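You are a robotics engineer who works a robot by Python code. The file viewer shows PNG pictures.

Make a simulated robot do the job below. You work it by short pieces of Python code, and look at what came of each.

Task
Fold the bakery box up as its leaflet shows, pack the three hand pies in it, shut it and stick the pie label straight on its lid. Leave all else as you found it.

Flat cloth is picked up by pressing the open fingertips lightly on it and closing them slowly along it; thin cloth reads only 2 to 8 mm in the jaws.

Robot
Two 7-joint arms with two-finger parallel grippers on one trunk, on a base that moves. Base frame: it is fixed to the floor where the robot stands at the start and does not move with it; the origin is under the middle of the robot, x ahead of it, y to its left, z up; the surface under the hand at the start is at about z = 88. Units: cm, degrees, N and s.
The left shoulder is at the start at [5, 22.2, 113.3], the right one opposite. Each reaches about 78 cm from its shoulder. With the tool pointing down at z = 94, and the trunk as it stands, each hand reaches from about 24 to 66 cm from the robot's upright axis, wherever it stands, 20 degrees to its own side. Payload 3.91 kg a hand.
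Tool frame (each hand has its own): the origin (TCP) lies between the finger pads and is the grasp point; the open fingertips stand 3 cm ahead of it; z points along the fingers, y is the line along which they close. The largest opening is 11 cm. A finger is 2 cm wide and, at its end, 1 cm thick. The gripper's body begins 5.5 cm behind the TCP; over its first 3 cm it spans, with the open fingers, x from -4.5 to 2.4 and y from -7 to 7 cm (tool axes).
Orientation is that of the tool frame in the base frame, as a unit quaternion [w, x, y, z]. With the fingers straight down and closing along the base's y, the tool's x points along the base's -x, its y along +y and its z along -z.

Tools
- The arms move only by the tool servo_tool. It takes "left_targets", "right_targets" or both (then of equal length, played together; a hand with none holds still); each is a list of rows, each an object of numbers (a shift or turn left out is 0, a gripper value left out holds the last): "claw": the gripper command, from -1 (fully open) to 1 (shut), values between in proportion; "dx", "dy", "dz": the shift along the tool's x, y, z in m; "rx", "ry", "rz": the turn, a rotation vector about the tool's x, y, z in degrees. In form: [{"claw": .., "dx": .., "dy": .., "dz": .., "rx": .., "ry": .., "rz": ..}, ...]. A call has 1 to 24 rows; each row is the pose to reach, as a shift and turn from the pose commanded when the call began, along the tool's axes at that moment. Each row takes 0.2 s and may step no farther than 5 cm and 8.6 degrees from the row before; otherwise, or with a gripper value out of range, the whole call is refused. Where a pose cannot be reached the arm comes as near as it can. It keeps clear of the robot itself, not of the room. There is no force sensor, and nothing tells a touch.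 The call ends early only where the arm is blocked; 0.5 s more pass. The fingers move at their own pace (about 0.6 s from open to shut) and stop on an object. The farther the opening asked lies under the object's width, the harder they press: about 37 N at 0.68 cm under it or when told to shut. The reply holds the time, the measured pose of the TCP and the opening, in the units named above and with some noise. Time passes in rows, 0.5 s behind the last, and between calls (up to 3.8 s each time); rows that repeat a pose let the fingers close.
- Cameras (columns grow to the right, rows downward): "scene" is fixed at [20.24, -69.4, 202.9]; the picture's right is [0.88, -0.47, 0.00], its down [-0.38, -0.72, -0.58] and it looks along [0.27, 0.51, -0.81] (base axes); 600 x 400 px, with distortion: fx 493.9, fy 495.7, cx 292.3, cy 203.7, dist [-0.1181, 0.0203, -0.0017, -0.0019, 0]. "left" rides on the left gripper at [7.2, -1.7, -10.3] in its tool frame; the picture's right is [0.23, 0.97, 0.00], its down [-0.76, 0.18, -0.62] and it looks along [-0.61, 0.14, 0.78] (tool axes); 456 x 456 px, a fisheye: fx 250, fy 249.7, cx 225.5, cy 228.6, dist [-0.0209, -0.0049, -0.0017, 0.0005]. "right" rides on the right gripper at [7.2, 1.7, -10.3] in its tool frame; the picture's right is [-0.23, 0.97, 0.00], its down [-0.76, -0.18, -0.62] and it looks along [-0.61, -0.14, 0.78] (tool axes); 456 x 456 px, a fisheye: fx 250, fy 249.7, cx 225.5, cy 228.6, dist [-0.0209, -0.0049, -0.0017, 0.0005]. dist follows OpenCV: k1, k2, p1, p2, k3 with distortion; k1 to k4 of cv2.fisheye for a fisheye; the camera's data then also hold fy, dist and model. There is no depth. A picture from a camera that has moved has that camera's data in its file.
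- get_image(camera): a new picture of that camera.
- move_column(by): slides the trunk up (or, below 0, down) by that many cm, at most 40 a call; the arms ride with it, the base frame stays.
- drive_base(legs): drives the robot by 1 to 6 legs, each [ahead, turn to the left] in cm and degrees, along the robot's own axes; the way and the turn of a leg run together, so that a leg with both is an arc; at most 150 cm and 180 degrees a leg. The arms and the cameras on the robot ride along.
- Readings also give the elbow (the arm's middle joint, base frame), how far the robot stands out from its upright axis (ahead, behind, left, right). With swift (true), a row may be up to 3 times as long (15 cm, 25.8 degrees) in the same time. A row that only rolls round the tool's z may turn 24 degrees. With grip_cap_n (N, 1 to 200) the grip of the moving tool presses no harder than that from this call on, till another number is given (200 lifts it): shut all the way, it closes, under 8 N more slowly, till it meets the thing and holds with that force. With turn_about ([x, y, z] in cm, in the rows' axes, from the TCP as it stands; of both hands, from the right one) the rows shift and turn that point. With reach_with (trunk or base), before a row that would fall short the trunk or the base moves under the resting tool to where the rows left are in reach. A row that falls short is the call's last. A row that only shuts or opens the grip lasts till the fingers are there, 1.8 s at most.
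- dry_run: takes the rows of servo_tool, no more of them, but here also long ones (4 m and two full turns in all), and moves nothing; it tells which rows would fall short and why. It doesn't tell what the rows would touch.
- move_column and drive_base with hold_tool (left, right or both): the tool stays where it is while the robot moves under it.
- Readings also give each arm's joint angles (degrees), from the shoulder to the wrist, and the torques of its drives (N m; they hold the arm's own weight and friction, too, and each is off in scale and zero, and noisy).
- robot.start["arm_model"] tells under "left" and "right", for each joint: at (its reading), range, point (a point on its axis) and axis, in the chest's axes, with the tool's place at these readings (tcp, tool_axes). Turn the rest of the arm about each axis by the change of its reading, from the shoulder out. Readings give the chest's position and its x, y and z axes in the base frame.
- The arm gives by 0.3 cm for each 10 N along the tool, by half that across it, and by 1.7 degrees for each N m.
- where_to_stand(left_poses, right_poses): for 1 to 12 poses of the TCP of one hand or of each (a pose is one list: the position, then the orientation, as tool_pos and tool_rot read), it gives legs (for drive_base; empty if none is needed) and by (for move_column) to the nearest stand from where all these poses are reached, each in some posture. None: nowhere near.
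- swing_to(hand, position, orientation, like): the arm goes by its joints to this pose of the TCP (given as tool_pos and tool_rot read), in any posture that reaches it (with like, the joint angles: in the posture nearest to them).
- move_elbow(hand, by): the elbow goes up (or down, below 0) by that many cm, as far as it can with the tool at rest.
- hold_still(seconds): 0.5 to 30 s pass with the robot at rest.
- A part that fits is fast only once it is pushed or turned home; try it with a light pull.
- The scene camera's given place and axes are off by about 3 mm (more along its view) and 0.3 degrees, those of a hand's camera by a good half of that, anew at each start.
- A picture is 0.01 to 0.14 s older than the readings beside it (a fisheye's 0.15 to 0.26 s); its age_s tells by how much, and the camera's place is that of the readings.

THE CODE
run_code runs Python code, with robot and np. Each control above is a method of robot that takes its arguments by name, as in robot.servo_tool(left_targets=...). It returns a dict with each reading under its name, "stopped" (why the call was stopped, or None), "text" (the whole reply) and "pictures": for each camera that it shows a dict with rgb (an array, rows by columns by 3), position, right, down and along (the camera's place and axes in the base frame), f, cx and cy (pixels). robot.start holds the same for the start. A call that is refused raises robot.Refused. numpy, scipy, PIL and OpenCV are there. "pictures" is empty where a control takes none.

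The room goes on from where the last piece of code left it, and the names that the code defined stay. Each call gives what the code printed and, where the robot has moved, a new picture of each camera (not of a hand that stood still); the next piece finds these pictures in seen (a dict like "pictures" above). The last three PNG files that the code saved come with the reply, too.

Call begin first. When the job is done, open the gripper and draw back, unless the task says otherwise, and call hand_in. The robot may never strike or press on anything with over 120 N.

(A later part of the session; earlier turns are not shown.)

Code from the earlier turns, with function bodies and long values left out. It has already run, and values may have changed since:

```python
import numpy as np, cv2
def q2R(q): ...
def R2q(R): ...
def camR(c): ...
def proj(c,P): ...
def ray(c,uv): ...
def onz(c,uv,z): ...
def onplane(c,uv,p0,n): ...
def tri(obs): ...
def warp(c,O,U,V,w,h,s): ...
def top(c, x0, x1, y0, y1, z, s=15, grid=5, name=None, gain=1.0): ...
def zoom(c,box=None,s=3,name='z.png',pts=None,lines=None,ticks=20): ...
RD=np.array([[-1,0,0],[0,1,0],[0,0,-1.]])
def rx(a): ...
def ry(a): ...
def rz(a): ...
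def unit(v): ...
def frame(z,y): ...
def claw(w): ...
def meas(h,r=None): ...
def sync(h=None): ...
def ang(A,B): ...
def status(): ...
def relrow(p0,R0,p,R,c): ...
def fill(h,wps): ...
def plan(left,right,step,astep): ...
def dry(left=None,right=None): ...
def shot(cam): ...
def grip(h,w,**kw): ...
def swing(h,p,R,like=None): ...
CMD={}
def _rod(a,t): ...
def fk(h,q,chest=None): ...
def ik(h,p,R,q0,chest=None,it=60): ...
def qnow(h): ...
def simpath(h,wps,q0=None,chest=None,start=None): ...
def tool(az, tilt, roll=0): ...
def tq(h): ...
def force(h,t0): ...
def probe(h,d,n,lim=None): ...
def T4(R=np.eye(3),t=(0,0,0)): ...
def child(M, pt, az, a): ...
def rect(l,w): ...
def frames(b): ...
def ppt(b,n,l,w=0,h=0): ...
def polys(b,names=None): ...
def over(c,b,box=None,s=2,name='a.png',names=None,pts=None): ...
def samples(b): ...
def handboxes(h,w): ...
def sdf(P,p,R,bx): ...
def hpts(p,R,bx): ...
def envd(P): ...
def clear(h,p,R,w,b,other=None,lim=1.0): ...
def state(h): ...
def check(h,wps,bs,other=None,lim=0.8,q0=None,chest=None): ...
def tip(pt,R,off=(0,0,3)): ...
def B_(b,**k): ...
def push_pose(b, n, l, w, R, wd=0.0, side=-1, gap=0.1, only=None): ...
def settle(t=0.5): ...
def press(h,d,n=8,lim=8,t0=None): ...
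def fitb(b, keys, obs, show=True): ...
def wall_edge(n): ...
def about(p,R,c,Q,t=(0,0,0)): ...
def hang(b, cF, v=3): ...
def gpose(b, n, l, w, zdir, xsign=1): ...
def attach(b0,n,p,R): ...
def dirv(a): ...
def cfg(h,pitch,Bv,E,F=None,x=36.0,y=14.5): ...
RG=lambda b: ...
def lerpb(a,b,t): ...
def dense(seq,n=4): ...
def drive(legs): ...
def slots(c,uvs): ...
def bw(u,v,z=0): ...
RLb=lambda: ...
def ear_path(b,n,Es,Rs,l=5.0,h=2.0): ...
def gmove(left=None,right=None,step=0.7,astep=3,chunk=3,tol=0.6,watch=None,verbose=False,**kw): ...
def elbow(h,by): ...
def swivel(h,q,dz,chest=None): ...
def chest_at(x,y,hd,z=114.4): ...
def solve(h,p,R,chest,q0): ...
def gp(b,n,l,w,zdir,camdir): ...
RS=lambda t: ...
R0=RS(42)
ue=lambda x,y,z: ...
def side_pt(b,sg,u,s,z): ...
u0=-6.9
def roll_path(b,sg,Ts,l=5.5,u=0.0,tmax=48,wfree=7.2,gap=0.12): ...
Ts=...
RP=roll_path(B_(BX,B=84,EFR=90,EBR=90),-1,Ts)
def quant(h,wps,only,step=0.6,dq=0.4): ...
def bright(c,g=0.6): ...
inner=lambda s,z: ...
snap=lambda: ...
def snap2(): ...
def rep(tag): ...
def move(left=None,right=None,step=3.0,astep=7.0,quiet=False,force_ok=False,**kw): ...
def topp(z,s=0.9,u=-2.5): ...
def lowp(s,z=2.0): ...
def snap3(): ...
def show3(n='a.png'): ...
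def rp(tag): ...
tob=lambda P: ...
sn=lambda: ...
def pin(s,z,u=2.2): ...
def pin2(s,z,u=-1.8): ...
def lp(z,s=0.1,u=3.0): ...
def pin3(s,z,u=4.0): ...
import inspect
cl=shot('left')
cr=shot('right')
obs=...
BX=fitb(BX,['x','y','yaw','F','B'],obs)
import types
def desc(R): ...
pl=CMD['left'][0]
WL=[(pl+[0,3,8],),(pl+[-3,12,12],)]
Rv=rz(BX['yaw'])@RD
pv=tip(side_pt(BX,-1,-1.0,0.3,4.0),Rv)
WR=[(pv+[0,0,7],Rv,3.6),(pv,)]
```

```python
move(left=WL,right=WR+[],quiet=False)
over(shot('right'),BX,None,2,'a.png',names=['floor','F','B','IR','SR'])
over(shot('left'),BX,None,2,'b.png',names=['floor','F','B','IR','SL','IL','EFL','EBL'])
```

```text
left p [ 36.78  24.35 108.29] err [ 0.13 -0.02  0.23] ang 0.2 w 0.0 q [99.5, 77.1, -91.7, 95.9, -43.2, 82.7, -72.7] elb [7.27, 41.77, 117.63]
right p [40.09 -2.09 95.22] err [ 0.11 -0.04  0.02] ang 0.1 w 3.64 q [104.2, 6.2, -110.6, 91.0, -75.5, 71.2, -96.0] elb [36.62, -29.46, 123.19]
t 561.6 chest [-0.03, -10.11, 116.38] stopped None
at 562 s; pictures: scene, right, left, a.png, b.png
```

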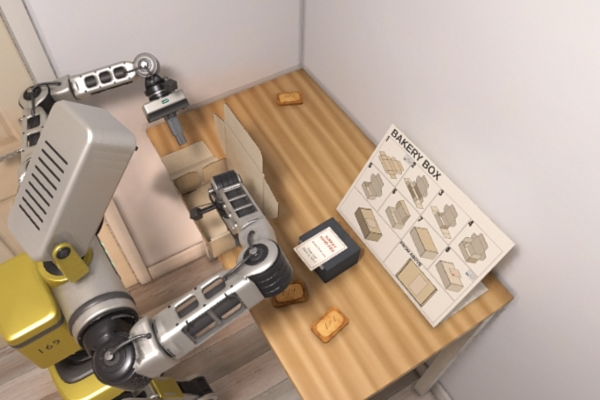

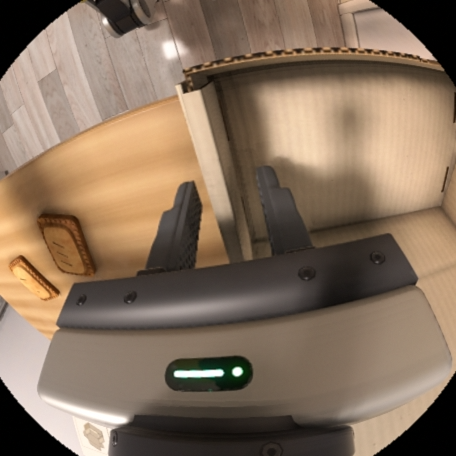

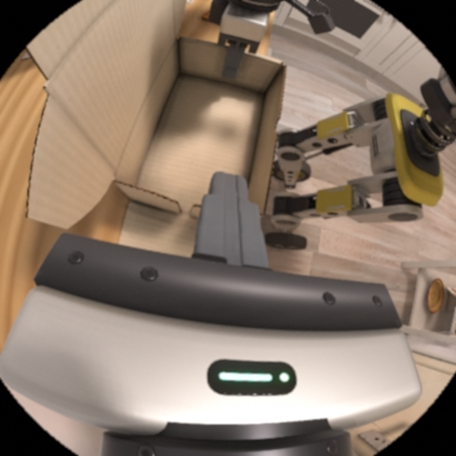

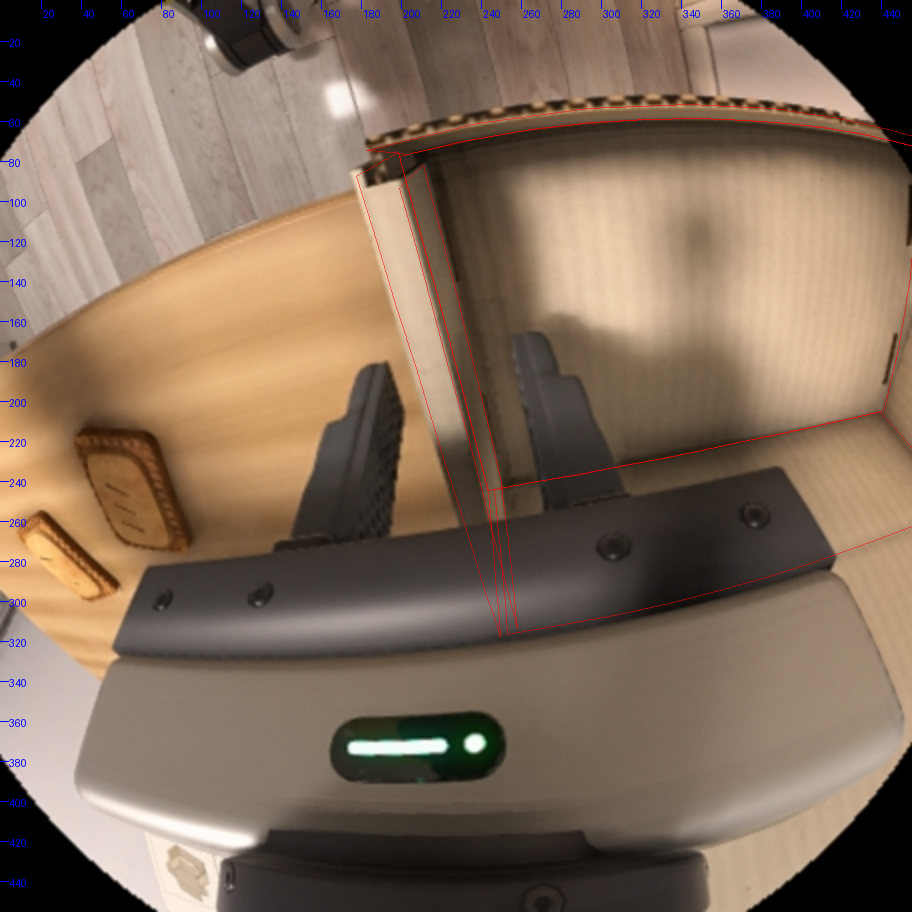

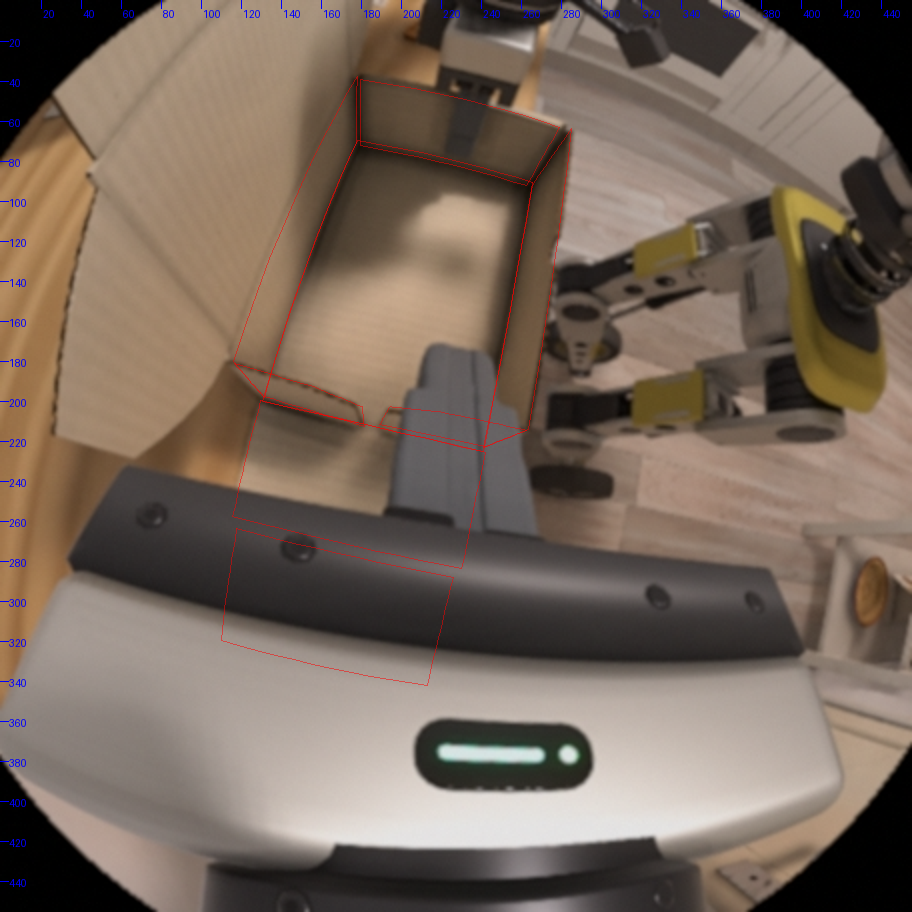

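```python
BN=B_(BX,x=39.6,y=0.5,yaw=4.0,F=87,B=89)
def hook_path(b,u,Ss,under=1.6,tilt=42):
    R=rz(b['yaw'])@rx(-tilt)@RD; out=[]
    for S,T in Ss:
        bb=B_(b,SL=S,KL=T/2,IL=T/2)
        if S+T<=90-tilt:
            e=ppt(bb,'IL',7.75,-u,-0.15); p=tip(e,R,(0,-1,3-under/np.sin(np.radians(tilt))))
        else:
            e=ppt(bb,'IL',7.75-under/np.sin(np.radians(tilt)),-u,-0.15); p=tip(e,R,(0,-1,3))
        out.append((bb,p,R))
    return out
Ss=[(0,0),(8,2),(18,5),(28,8),(38,10),(48,12),(58,14),(68,16),(76,17)]
HP=hook_path(BN,-7.1,Ss)
Rpr=tool(90+BN['yaw'],46); ppr=tip(ppt(BN,'floor',0.0,-1.0,0.15),Rpr,(-1,0,3))
print(ppr); 
q=check('right',[(ppr+[0,0,10],Rpr,0),(ppr,)],BN,other=(HP[0][1],HP[0][2],0),lim=1.5)
oth=(ppr,Rpr,0)
W0=[(HP[0][1]+[-3,3,12],HP[0][2],0),(HP[0][1]+[0,2,-0.5],)]
q=check('left',W0+[(p,R,0) for b,p,R in HP],[BN,BN]+[h[0] for h in HP],other=oth,lim=0.9)
RP=roll_path(BN,+1,Ts)
q=check('left',[(p,R,w) for b,p,R,w,t in RP],[h[0] for h in RP],other=oth,lim=0.9,q0=q)
```

```text
[39.77183538 -1.95736041 91.15331491]
0 [ 39.8  -2.  101.2]  [ 103   33 -110  110  -66   31  -24] el [ 35 -43 122] {}
1 [39.8 -2.  91.2]  [  93   29 -117  105  -73   21  -28] el [ 36 -41 117] {'f+:floor': 0.3, 'f+:table': 0.3, 'f-:floor': 0.3, 'f-:table': 0.3, 'body:EFR': 0.5, 'body:EBR': 0.5, 'body:SR': 0.5, 'body:KR': 0.0, 'body:IR': 0.0, 'bump:EFR': -1.1, 'bump:EBR': -1.1, 'bump:SR': -1.0, 'bump:KR': -0.6, 'bump:IR': -1.0}
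0 [27.5 32.2 99.8] IKERR 0.6 [ 154  104 -147  102  -59   95 -172] el [ -2  41 110] {}
1 [30.5 31.2 87.3] IKERR 5.2 [ 124   89 -147  106  -61   60 -172] el [  1  42 116] {'body:table': -0.1}
2 [30.5 29.2 87.8] IKERR 4.5 [ 124   88 -147  107  -60   58 -172] el [  2  42 116] {'f-:IL': 0.1, 'body:table': 0.1}
3 [30.5 29.  90.4]  [   4   45   15   98  -90  110 -172] el [ 3 34 96] {'f-:IL': 0.1}
4 [30.5 28.2 93.6]  [   6   46   16  101  -87  112 -166] el [ 4 35 97] {'f-:IL': 0.1}
5 [30.6 26.8 96.5]  [   9   47   16  105  -84  114 -160] el [ 5 35 97] {'f-:IL': 0.1}
6 [30.8 24.9 99. ]  [  13   47   14  109  -81  114 -153] el [ 6 35 97] {'f-:IL': 0.1}
7 [ 30.9  23.  100.8]  [  16   47   12  112  -80  114 -147] el [ 7 35 98] {'f-:IL': 0.2}
8 [ 31.1  20.7 102.1]  [  19   46   10  115  -79  113 -142] el [ 8 35 98] {'f-:IL': 0.2}
9 [ 31.2  18.3 103.1]  [  22   45    6  118  -78  112 -137] el [ 9 35 98] {'f-:IL': 0.2}
10 [ 31.4  16.3 103.5]  [  24   43    3  120  -79  110 -133] el [10 34 98] {'f+:IL': 0.9, 'f-:IL': 0.2}
0 [ 38.  23. 100.]  [  29   42    1   94  -83  112 -154] el [12 34 98] {'f-:IL': 0.2}
1 [ 38.2  20.4 100.8]  [  30   40   -1   98  -84  111 -149] el [13 33 98] {'f-:IL': 0.2}
2 [ 38.4  17.7 101.2]  [  31   38   -3  102  -85  109 -145] el [14 32 97] {'f-:IL': 0.2}
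3 [ 38.6  15.3 100.9]  [  31   36   -5  104  -86  107 -143] el [14 31 97] {'f-:IL': 0.2}
4 [ 38.7  14.  100.4]  [  31   35   -6  105  -88  106 -142] el [14 31 96] {'f-:IL': 0.2}
5 [38.7 13.  99.5]  [  30   34   -7  106  -89  105 -142] el [14 30 96] {'f+:EBL': 0.8, 'f-:IL': 0.2}
6 [38.8 12.  99.2]  [  33   34  -12  108  -94  106 -138] el [15 30 96] {'f+:EFL': 0.3, 'f+:EBL': 0.2, 'f+:SL': 0.3, 'f-:IL': 0.2}
7 [38.8 11.4 98.5]  [  35   34  -16  109  -98  108 -136] el [16 30 97] {'f+:EFL': 0.3, 'f+:EBL': 0.1, 'f+:SL': 0.3, 'f-:IL': 0.2}
8 [38.9 11.1 97.7]  [  37   34  -20  110 -102  109 -135] el [17 30 97] {'f+:EFL': 0.3, 'f+:EBL': 0.1, 'f+:SL': 0.3, 'f-:IL': 0.2}
9 [38.9 10.8 96.8]  [  38   33  -24  111 -106  110 -133] el [17 30 98] {'f+:EFL': 0.3, 'f+:EBL': 0.1, 'f+:SL': 0.3, 'f-:IL': 0.2}
10 [38.9 10.8 95.8]  [  39   33  -27  111 -109  112 -132] el [18 30 98] {'f+:EFL': 0.3, 'f+:EBL': 0.1, 'f+:SL': 0.3, 'f-:IL': 0.2}
11 [38.9 10.9 95. ]  [  40   33  -30  111 -112  113 -132] el [18 30 98] {'f+:EFL': 0.3, 'f+:EBL': 0.1, 'f+:SL': 0.3, 'f-:IL': 0.3}
12 [38.8 11.3 94.2]  [  41   33  -32  111 -114  114 -132] el [18 30 98] {'f+:EFL': 0.3, 'f+:EBL': 0.1, 'f+:SL': 0.3, 'f-:IL': 0.2}
13 [38.8 11.5 93.9]  [  43   33  -35  111 -116  115 -131] el [19 30 99] {'f+:EFL': 0.3, 'f+:EBL': 0.1, 'f+:SL': 0.3, 'f-:IL': 0.2}
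14 [38.8 11.8 93.7]  [  45   34  -40  111 -117  115 -129] el [ 19  30 100] {'f+:EFL': 0.3, 'f+:EBL': 0.1, 'f+:SL': 0.3, 'f+:KL': 0.7, 'f-:IL': 0.2, 'f-:KL': 0.5}
at 562 s; pictures: none, as the robot has not moved
```

```python
def hook_path(b,u,Ss,under=1.6,tilt=42,az=0):
    R=rz(b['yaw']+az)@rx(-tilt)@RD; out=[]
    for S,T in Ss:
        bb=B_(b,SL=S,KL=T/2,IL=T/2); d=under/np.sin(np.radians(tilt)); xs=-1 if az>0 else 0
        if S+T<=90-tilt:
            e=ppt(bb,'IL',7.75,-u,-0.15); p=tip(e,R,(0,-1,3-d))
        else:
            e=ppt(bb,'IL',7.75-d,-u,-0.15); p=tip(e,R,(0,-1,3))
        out.append((bb,p,R))
    return out
qlo=[10,46,15,100,-88,110,-160]
for tilt,v in ((30,0),(25,-1),(35,2),(46,3)):
    Rpr=tool(90+BN['yaw'],tilt); ppr=tip(ppt(BN,'floor',0.0,v,0.15),Rpr,(-1,0,3))
    print(tilt,v,clear('right',ppr,Rpr,0,BN,None,1.5))
    mn={}
    for b,p,R,w,t in RP:
        for k,d in clear('right',ppr,Rpr,0,b,(p,R,w),1.5).items(): mn[k]=min(mn.get(k,9),d)
    print('   ',{k:d for k,d in mn.items() if 'other' in k or k[-1]=='L'})
for az in (0,15,25):
    HP=hook_path(BN,-7.1,Ss,az=az); print('az',az)
    q=check('left',[(p,R,0) for b,p,R in HP[:3]],[h[0] for h in HP[:3]],other=oth,lim=0.9,q0=np.array(qlo,float))
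```

```text
30 0 {'f+:floor': 0.3, 'f+:table': 0.3, 'f-:floor': 0.3, 'f-:table': 0.3}
    {}
25 -1 {'f+:floor': 0.2, 'f+:table': 0.3, 'f-:floor': 0.2, 'f-:table': 0.3}
    {'cam:other_body': 2.2}
35 2 {'f+:floor': 0.3, 'f+:table': 0.3, 'f-:floor': 0.3, 'f-:table': 0.3}
    {'cam:other_body': 2.0}
46 3 {'f+:floor': 0.3, 'f+:table': 0.3, 'f-:floor': 0.3, 'f-:table': 0.3, 'bump:EFR': 1.2, 'bump:EBR': 1.3, 'bump:SR': 1.2, 'bump:KR': 0.7, 'bump:IR': 0.7, 'wrist:EFR': 1.5, 'wrist:SR': 1.5, 'wrist:KR': 1.0, 'wrist:IR': 1.0}
    {}
az 0
0 [30.5 29.2 87.8] IKERR 1.9 [  -2   55    6   96  -82   96 -172] el [ 3 33 94] {'f-:IL': 0.1, 'body:table': 0.1}
1 [30.5 29.  90.4]  [   4   45   15   98  -90  110 -172] el [ 3 34 96] {'f-:IL': 0.1}
2 [30.5 28.2 93.6]  [   6   46   16  101  -87  112 -166] el [ 4 35 97] {'f-:IL': 0.1}
az 15
0 [30.2 29.1 87.8]  [  -5   41   22  102  -95  101 -165] el [ 0 32 94] {'f-:IL': 0.1, 'f-:table': 0.7}
1 [30.2 28.9 90.4]  [  -4   42   24  105  -93  104 -161] el [ 0 33 95] {'f-:IL': 0.1}
2 [30.3 28.1 93.6]  [  -2   44   24  108  -90  106 -155] el [ 1 34 95] {'f-:IL': 0.1}
az 25
0 [30.  29.  87.8]  [ -10   38   27  107  -98   97 -157] el [-2 31 93] {'f+:table': 0.9, 'f-:IL': 0.1, 'f-:table': 0.5}
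1 [30.  28.9 90.4]  [  -9   39   28  110  -96   99 -153] el [-2 32 94] {'f+:table': 0.9, 'f-:IL': 0.1, 'f-:table': 0.8}
2 [30.1 28.1 93.6]  [  -7   41   29  114  -93  101 -148] el [-1 33 95] {'f-:IL': 0.1}
at 562 s; pictures: none, as the robot has not moved
```

```python
grip('right',0,grip_cap_n=15)
fA=attach(BX,'floor',*CMD['right'])
WR=[fA(lerpb(BX,BN,t)) for t in (0.25,0.5,0.75,1.0)]
check('right',WR,None,lim=2.5)
ok=gmove(right=WR,step=0.8,astep=2,chunk=6)
status()
over(shot('right'),BN,None,2,'a.png',names=['floor','F','B','IR','SR'])
over(shot('left'),BN,None,2,'b.png',names=['floor','F','B','IR','SL','IL','EFL','EBL'])
```

```text
right width 0.89
0 [39.8 -4.3 95.2]  [ 105   10 -111   96  -76   71  -96] el [ 37 -31 123] {}
1 [39.7 -6.5 95.2]  [ 106   14 -112  100  -77   70  -96] el [ 36 -34 124] {}
2 [39.5 -8.8 95.2]  [ 107   18 -113  104  -78   70  -97] el [ 36 -36 124] {}
3 [ 39.4 -11.   95.2]  [ 107   22 -114  107  -79   69  -98] el [ 36 -38 124] {}
done, worst lag 0.18
left p [ 36.75  24.34 108.32] err [ 0.1  -0.03  0.26] ang 0.2 w 0.0 q [99.5, 77.1, -91.7, 96.0, -43.2, 82.8, -72.6] elb [7.19, 41.89, 117.72]
right p [ 39.54 -11.13  95.25] err [ 0.14 -0.14  0.05] ang 0.3 w 0.88 q [107.9, 22.6, -114.4, 107.4, -78.7, 68.8, -97.7] elb [35.54, -37.83, 124.3]
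t 566.6 chest [-0.08, -10.13, 116.32] stopped None
at 567 s; pictures: scene, right, a.png, b.png
```

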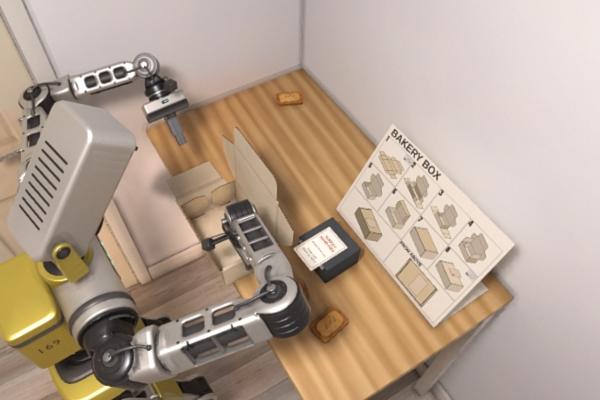

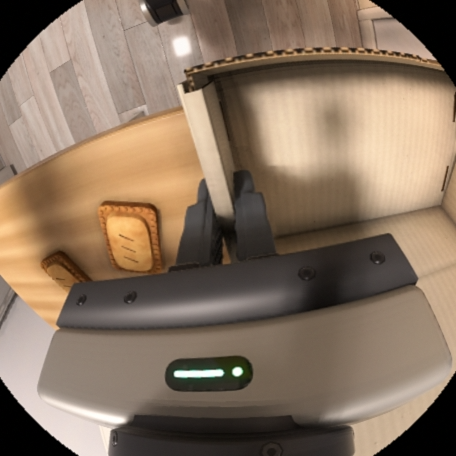

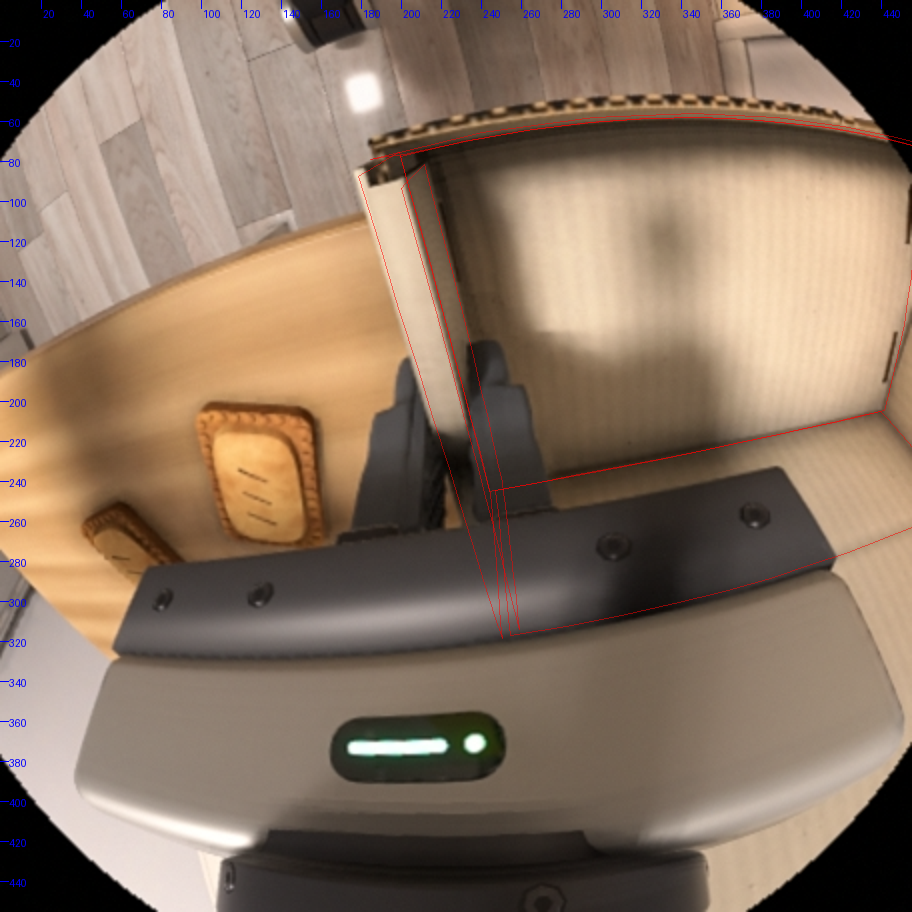

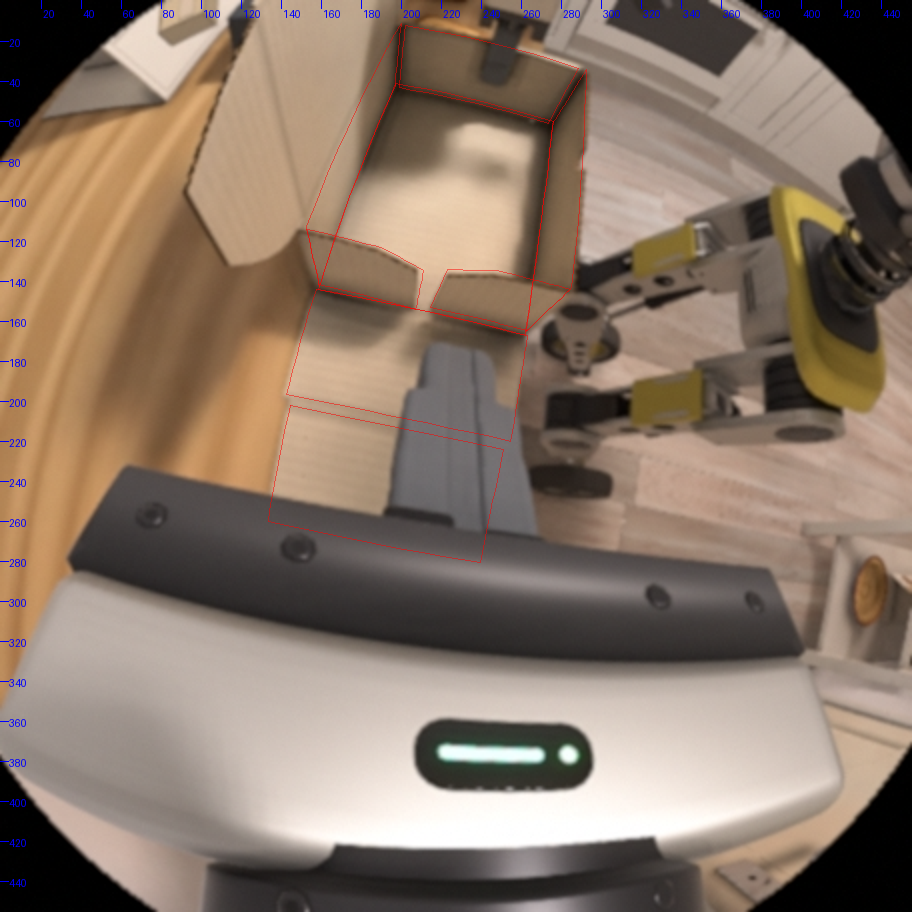

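```python
BX=B_(BN,F=85.5,EFL=86,EBL=86)
Rpr=tool(90+BX['yaw'],32); ppr=tip(ppt(BX,'floor',0.0,0.0,0.15),Rpr,(-1,0,3))
p=CMD['right'][0]
WR=[(None,None,3.4),(None,None,3.4),(p+[0,0,8],),(p+[-3,4,9],rz(-40)@CMD['right'][1],1.5),(ppr+[-1,-2,11],Rpr,0),(ppr+[0,0,1.0],)]
check('right',WR,BX,lim=2.0)
HP=hook_path(BX,-7.1,Ss,az=15); Rh=HP[0][2]
pS=np.array([30,27,106.])
q1,e,el=solve('left',pS,Rh,None,[10,45,15,105,-88,110,-150]); print(q1.round(),e,el)
q0=qnow('left')
for t in np.linspace(0,1,11):
    p_,R_,pts,axs=fk('left',q0+(q1-q0)*t); print(p_.round(0),'el',pts[3].round(0),'wr',pts[5].round(0),clear('left',p_,R_,0,BX,None,4))
```

```text
0 [ 39.4 -11.   95.2]  [ 108   22 -114  107  -79   69  -98] el [ 36 -38 124] {'f+:EFR': 1.7, 'f+:EBR': 1.8, 'f+:KR': 1.3, 'f+:IR': 1.3, 'f-:EFR': 1.7, 'f-:EBR': 1.8, 'f-:SR': 1.4, 'f-:KR': 1.4}
1 [ 39.4 -11.   95.2]  [ 108   22 -114  107  -79   69  -98] el [ 36 -38 124] {'f+:EFR': 1.7, 'f+:EBR': 1.8, 'f+:KR': 1.3, 'f+:IR': 1.3, 'f-:EFR': 1.7, 'f-:EBR': 1.8, 'f-:SR': 1.4, 'f-:KR': 1.4}
2 [ 39.4 -11.  103.2]  [ 116   24 -108  106  -69   77 -101] el [ 34 -39 128] {}
3 [ 36.4  -7.  104.2]  [ 121   16 -110  106  -63   73  -56] el [ 34 -35 131] {}
4 [ 38.7  -2.2 102.4]  [ 114   25 -114  109  -64   40  -16] el [ 34 -39 127] {}
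5 [39.7 -0.2 92.4]  [ 104   17 -121  102  -73   30  -15] el [ 37 -35 122] {'f+:floor': 1.2, 'f+:table': 1.3, 'f-:floor': 1.2, 'f-:table': 1.3}
[  15.   51.   24.  113.  -76.  115. -135.] 0.0001513099250248896 [ 5.85793881 36.84242096 99.41921405]
[ 37.  24. 108.] el [  7.  42. 118.] wr [ 36.  38. 121.] {}
[ 37.  22. 109.] el [  9.  42. 117.] wr [ 36.  36. 122.] {}
[ 36.  21. 109.] el [ 10.  41. 116.] wr [ 37.  34. 123.] {}
[ 36.  20. 109.] el [ 11.  41. 114.] wr [ 37.  32. 123.] {}
[ 35.  19. 109.] el [ 11.  41. 112.] wr [ 36.  31. 124.] {}
[ 35.  19. 109.] el [ 12.  40. 110.] wr [ 36.  31. 124.] {}
[ 34.  19. 109.] el [ 11.  40. 108.] wr [ 35.  32. 124.] {}
[ 34.  21. 109.] el [ 11.  39. 106.] wr [ 33.  33. 123.] {}
[ 33.  22. 108.] el [ 10.  38. 103.] wr [ 31.  35. 122.] {}
[ 32.  24. 107.] el [  8.  38. 101.] wr [ 29.  37. 121.] {}
[ 30.  27. 106.] el [ 6. 37. 99.] wr [ 26.  39. 120.] {}
at 567 s; pictures: none, as the robot has not moved
```

```python
swing('left',pS,Rh,like=q1)
move(right=WR,step=2.5)
settle(0.6); tr0=tq('right')
press('right',[0,0,-0.25],n=9,lim=14,t0=tr0)
over(shot('right'),BX,None,2,'a.png',names=['floor','F','B','EFL','EBL','SL','IL'])
over(shot('left'),BX,None,2,'b.png',names=['floor','F','B','IR','SL','IL','EFL','EBL'])
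```

```text
left p [ 29.98  27.06 106.03] err [-0.02  0.06  0.03] ang 0.2 w 0.0 q [-1.1, 69.0, 25.1, 113.0, -65.4, 95.5, -141.4] elb [0.64, 40.51, 106.25]
right p [ 39.59 -11.15  95.24] err [ 0.19 -0.16  0.04] ang 0.4 w 0.88 q [107.9, 22.6, -114.6, 107.3, -78.6, 68.7, -97.8] elb [35.54, -37.83, 124.3]
t 570.5 chest [-0.08, -10.14, 116.36] stopped None
left p [ 29.99  27.05 106.  ] err [-0.01  0.05  0.  ] ang 0.2 w 0.0 q [-1.0, 69.0, 25.1, 113.0, -65.3, 95.5, -141.3] elb [0.7, 40.66, 106.51]
right p [39.72 -0.11 92.44] err [0.07 0.13 0.02] ang 0.3 w 0.0 q [103.2, 17.5, -120.6, 101.9, -73.9, 30.5, -14.1] elb [36.51, -35.45, 121.97]
t 576.9 chest [-0.06, -10.14, 116.27] stopped None
press right [39.65 -0.24 90.67] [39.74 -0.23 91.25] [-1.3 -2.7 14.8]
at 581 s; pictures: scene, right, left, a.png, b.png
```

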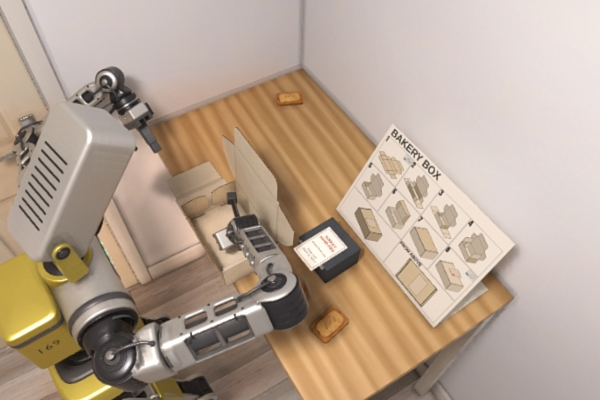

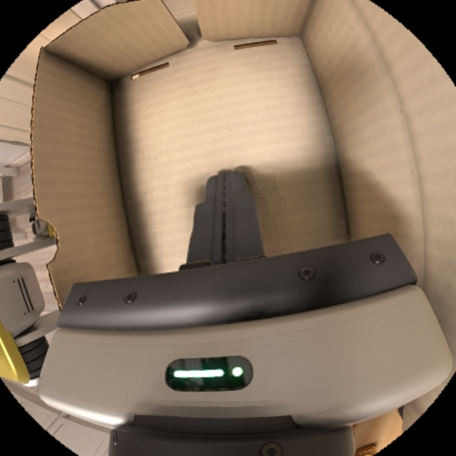

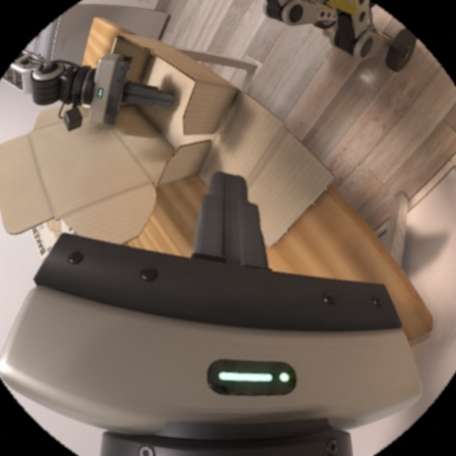

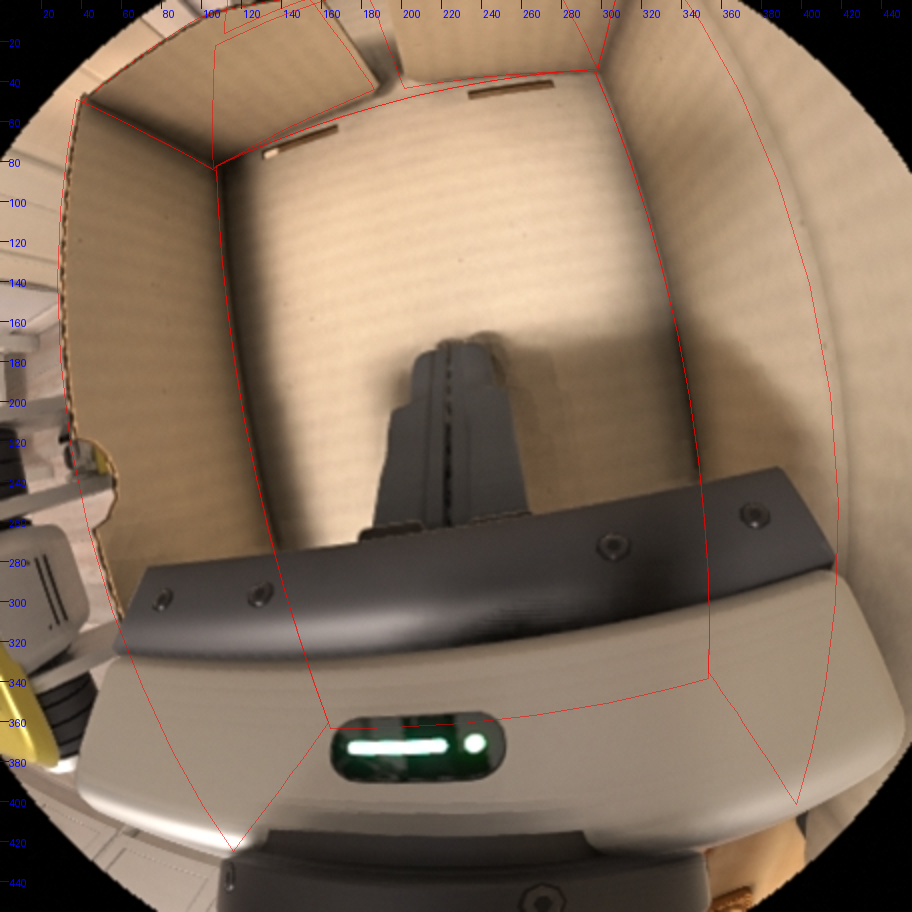

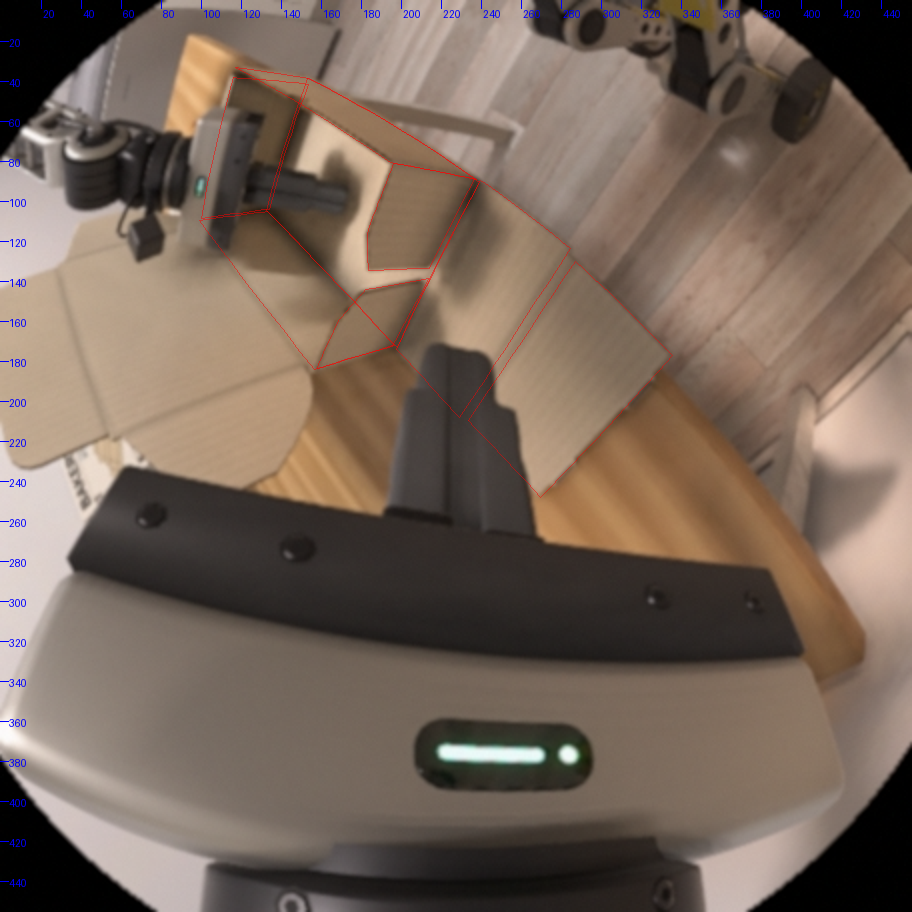

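```python
cl=shot('left')
top(cl,26,42,10,42,88.05,s=28,grid=2,name='a.png')
print(onz(cl,[(328,186),(400,277),(334.5,178)],88.05))
print(ppt(BX,'IL',7.75,7.1))
```

```text
[[32.04521045 28.14171407 88.05      ]
 [31.64755939 41.92471825 88.05      ]
 [30.78264108 28.00304223 88.05      ]]
[30.55713833 28.03627885 88.2       ]
at 581 s; pictures: a.png
```

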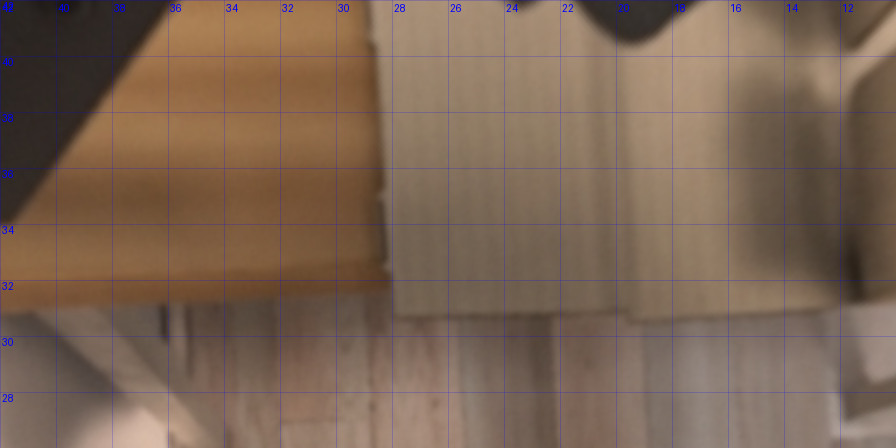

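```python
HP=hook_path(BX,-7.0,Ss,az=15); p0=HP[0][1]
W0=[(p0+[-1.0,3.5,6],Rh,0),(p0+[-1.2,2.8,-0.8],),(p0+[-0.1,0,-0.8],)]
check('left',W0,BX,lim=1.5)
move(left=W0[:1],quiet=True)
ok=gmove(left=W0[1:],step=1.0,chunk=3)
status()
cl=shot('left'); over(cl,BX,(100,60,380,300),3.3,'b.png',names=['SL','IL','EFL','EBL'],pts=[[32.7,y,88.05] for y in (28,30,32)])
```

```text
0 [29.3 32.6 93.8]  [ -11   57   25  101  -79   96 -163] el [ -2  38 101] {}
1 [29.1 31.9 87. ]  [ -13   52   19   98  -84   91 -170] el [-3 36 99] {}
2 [30.2 29.1 87. ]  [ -11   51   16  101  -86   89 -166] el [-2 36 98] {'f+:table': 0.9, 'f-:IL': 0.1, 'f-:table': 0.7}
done, worst lag 0.20
left p [30.24 29.11 87.19] err [ 0.06 -0.02  0.16] ang 0.2 w 0.0 q [-11.1, 51.9, 15.6, 101.5, -85.7, 88.3, -165.7] elb [-2.08, 36.1, 98.43]
right p [39.74 -0.23 91.25] err [0.09 0.01 0.58] ang 0.6 w 0.0 q [101.6, 17.8, -121.2, 101.6, -74.8, 29.0, -14.6] elb [36.82, -35.55, 120.79]
t 587.1 chest [-0.15, -10.04, 116.3] stopped None
at 587 s; pictures: scene, left, b.png
```

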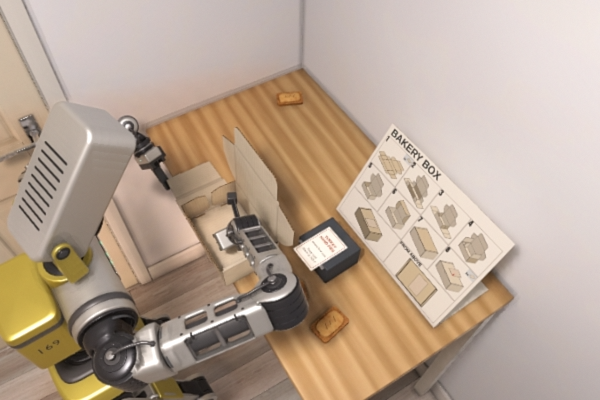

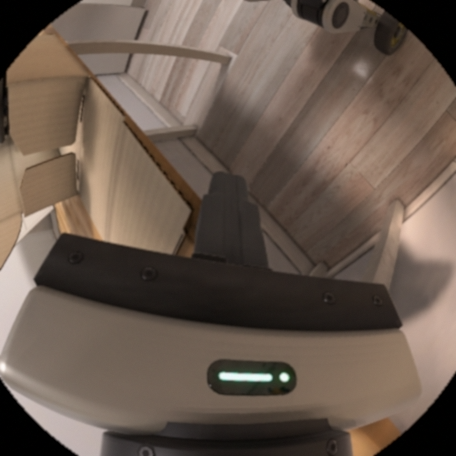

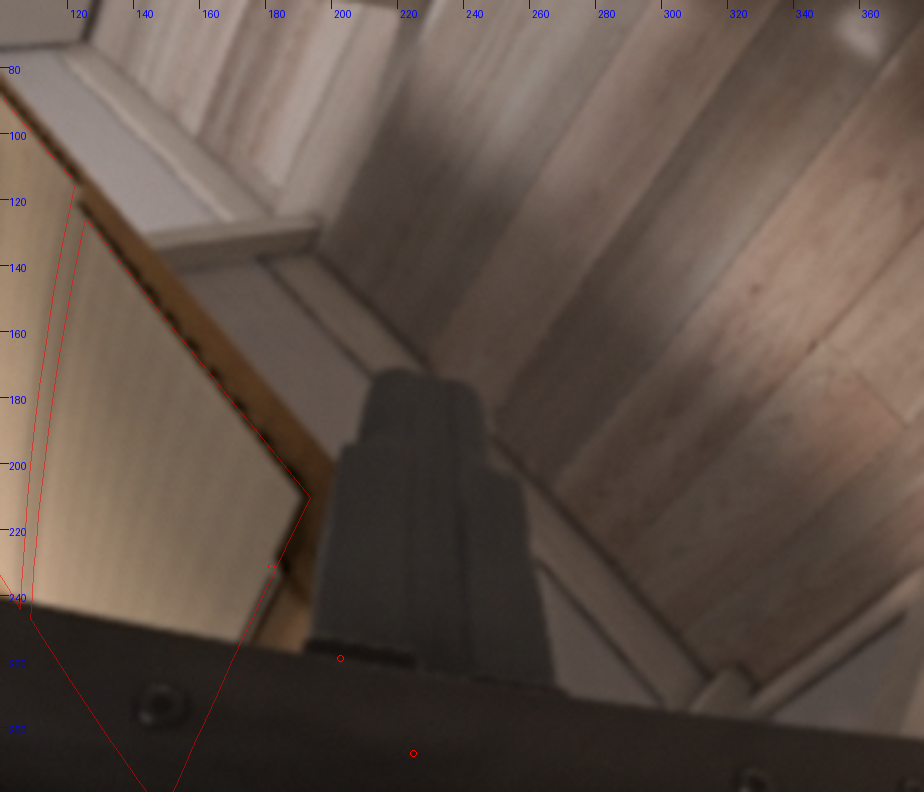

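```python
WH=[(p+[min(0.5,0.2*i),0,0],R,0) for i,(b,p,R) in enumerate(HP)]
ok=gmove(left=WH[:5],step=0.8,chunk=4)
cl=shot('left'); over(cl,HP[4][0],None,2,'b.png',names=['floor','SL','IL','EFL','EBL'])
```

```text
done, worst lag 0.40
at 593 s; pictures: scene, left, b.png
```

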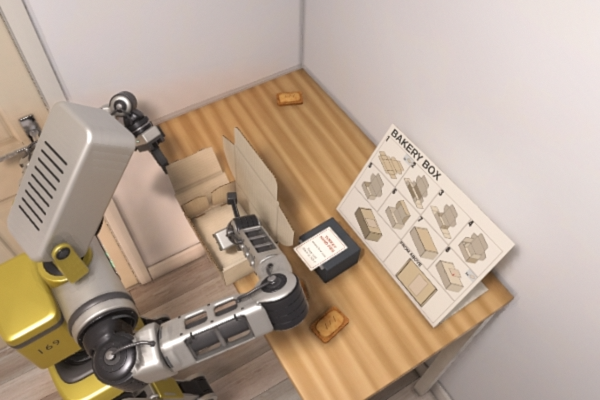

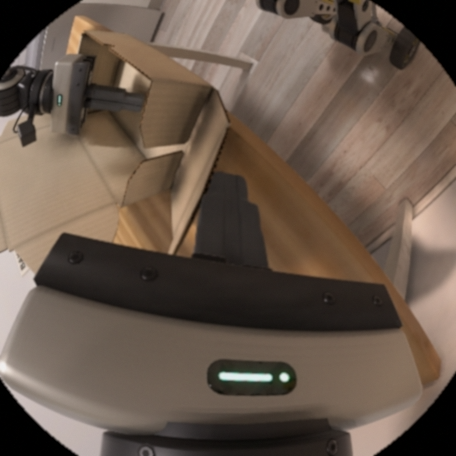

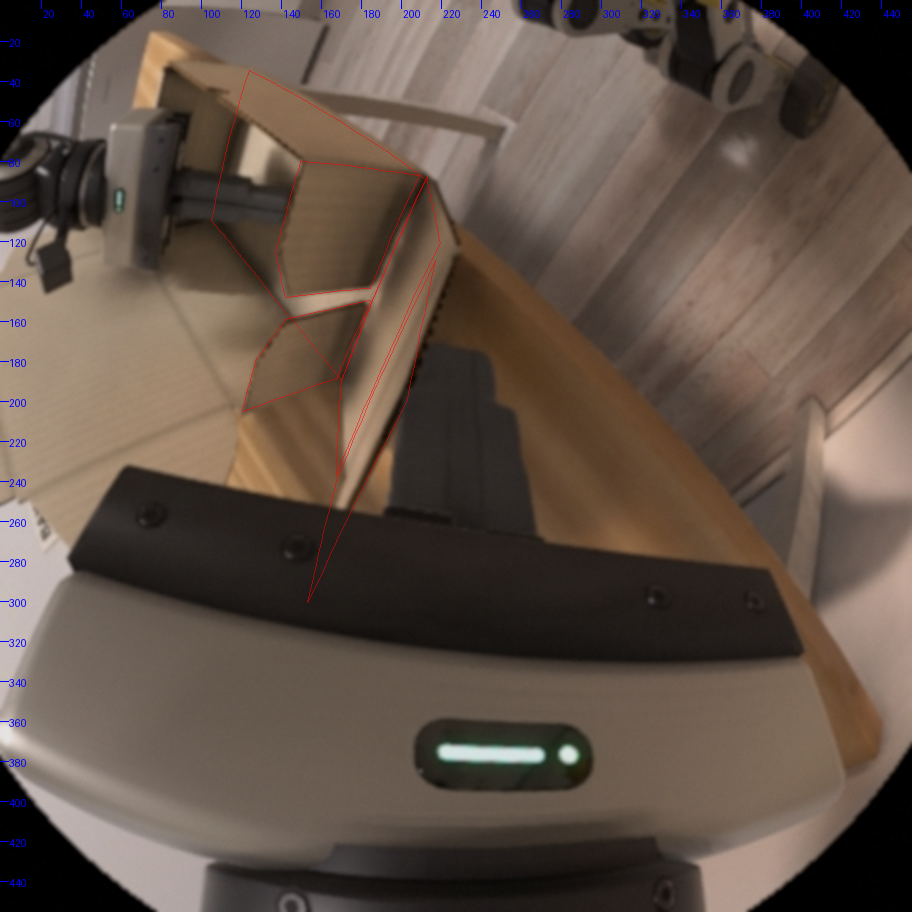

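```python
ok=gmove(left=WH[5:],step=0.8,chunk=4)
cl=shot('left'); over(cl,HP[-1][0],None,2,'b.png',names=['floor','SL','IL','EFL','EBL'])
cr=shot('right'); over(cr,HP[-1][0],None,2,'a.png',names=['floor','SL','IL','EFL','EBL'])
```

```text
done, worst lag 0.32
at 598 s; pictures: scene, left, b.png, a.png
```

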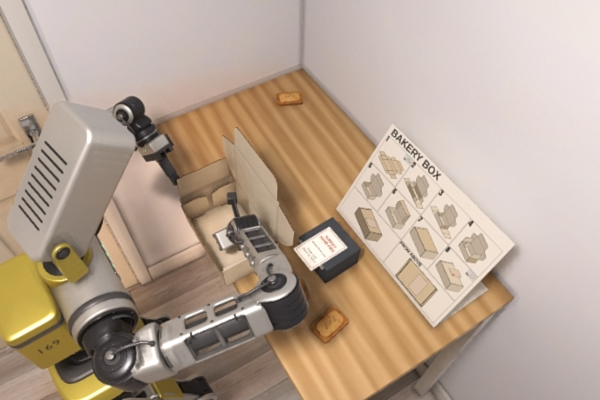

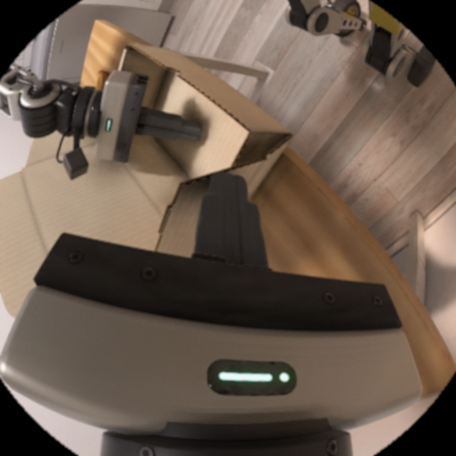

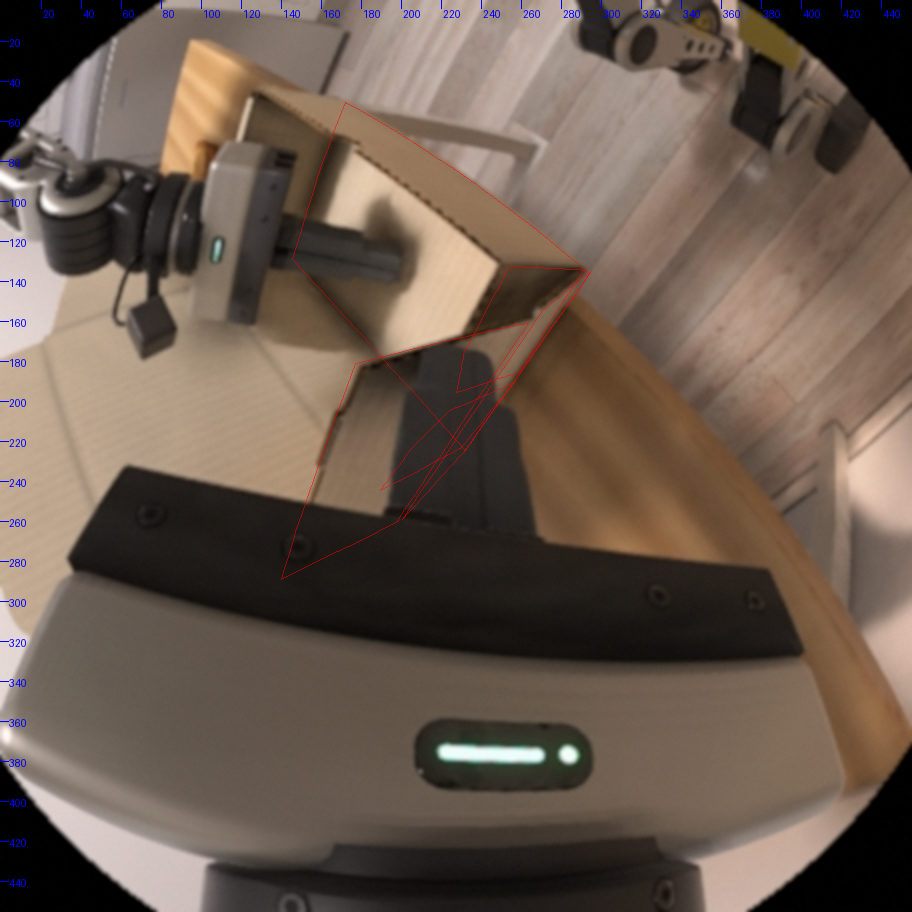

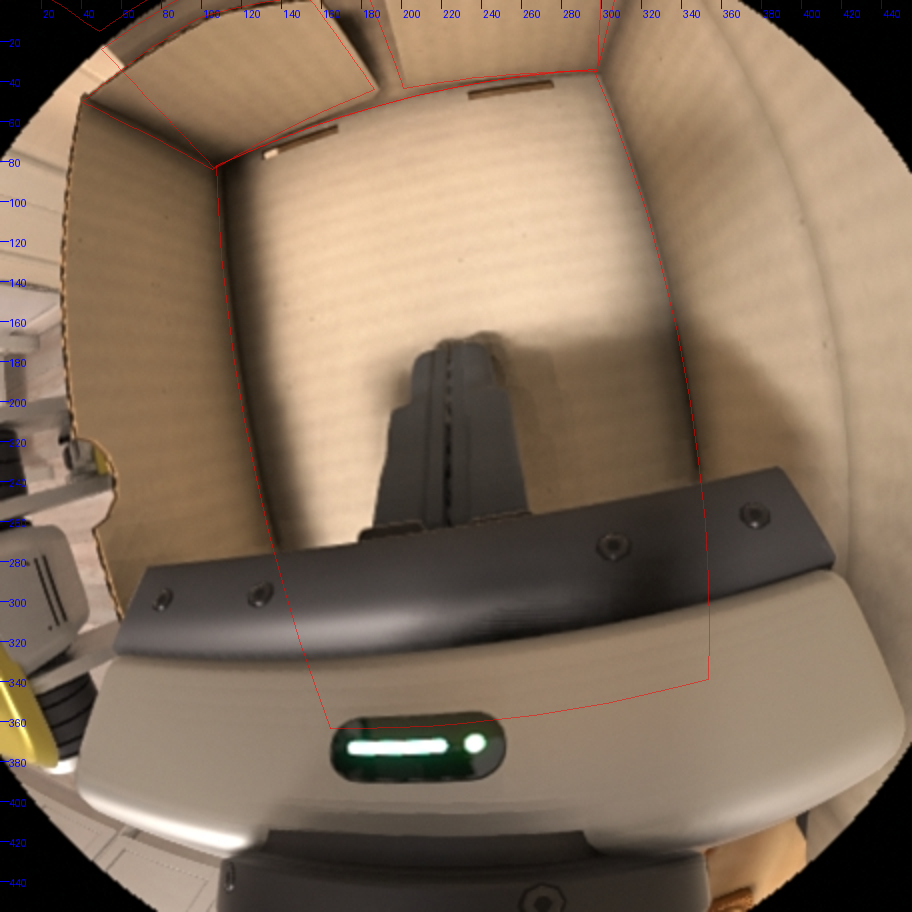

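```python
move(left=[WH[7],WH[6],WH[5],WH[4],(WH[3][0]+[0,1,0],)],step=1.2,quiet=True)
settle(1)
cl=shot('left'); over(cl,B_(BX,SL=50,KL=3,IL=3),(80,40,330,280),3.8,'b.png',names=['floor','SL','IL'])
```

```text
at 602 s; pictures: scene, left, b.png
```

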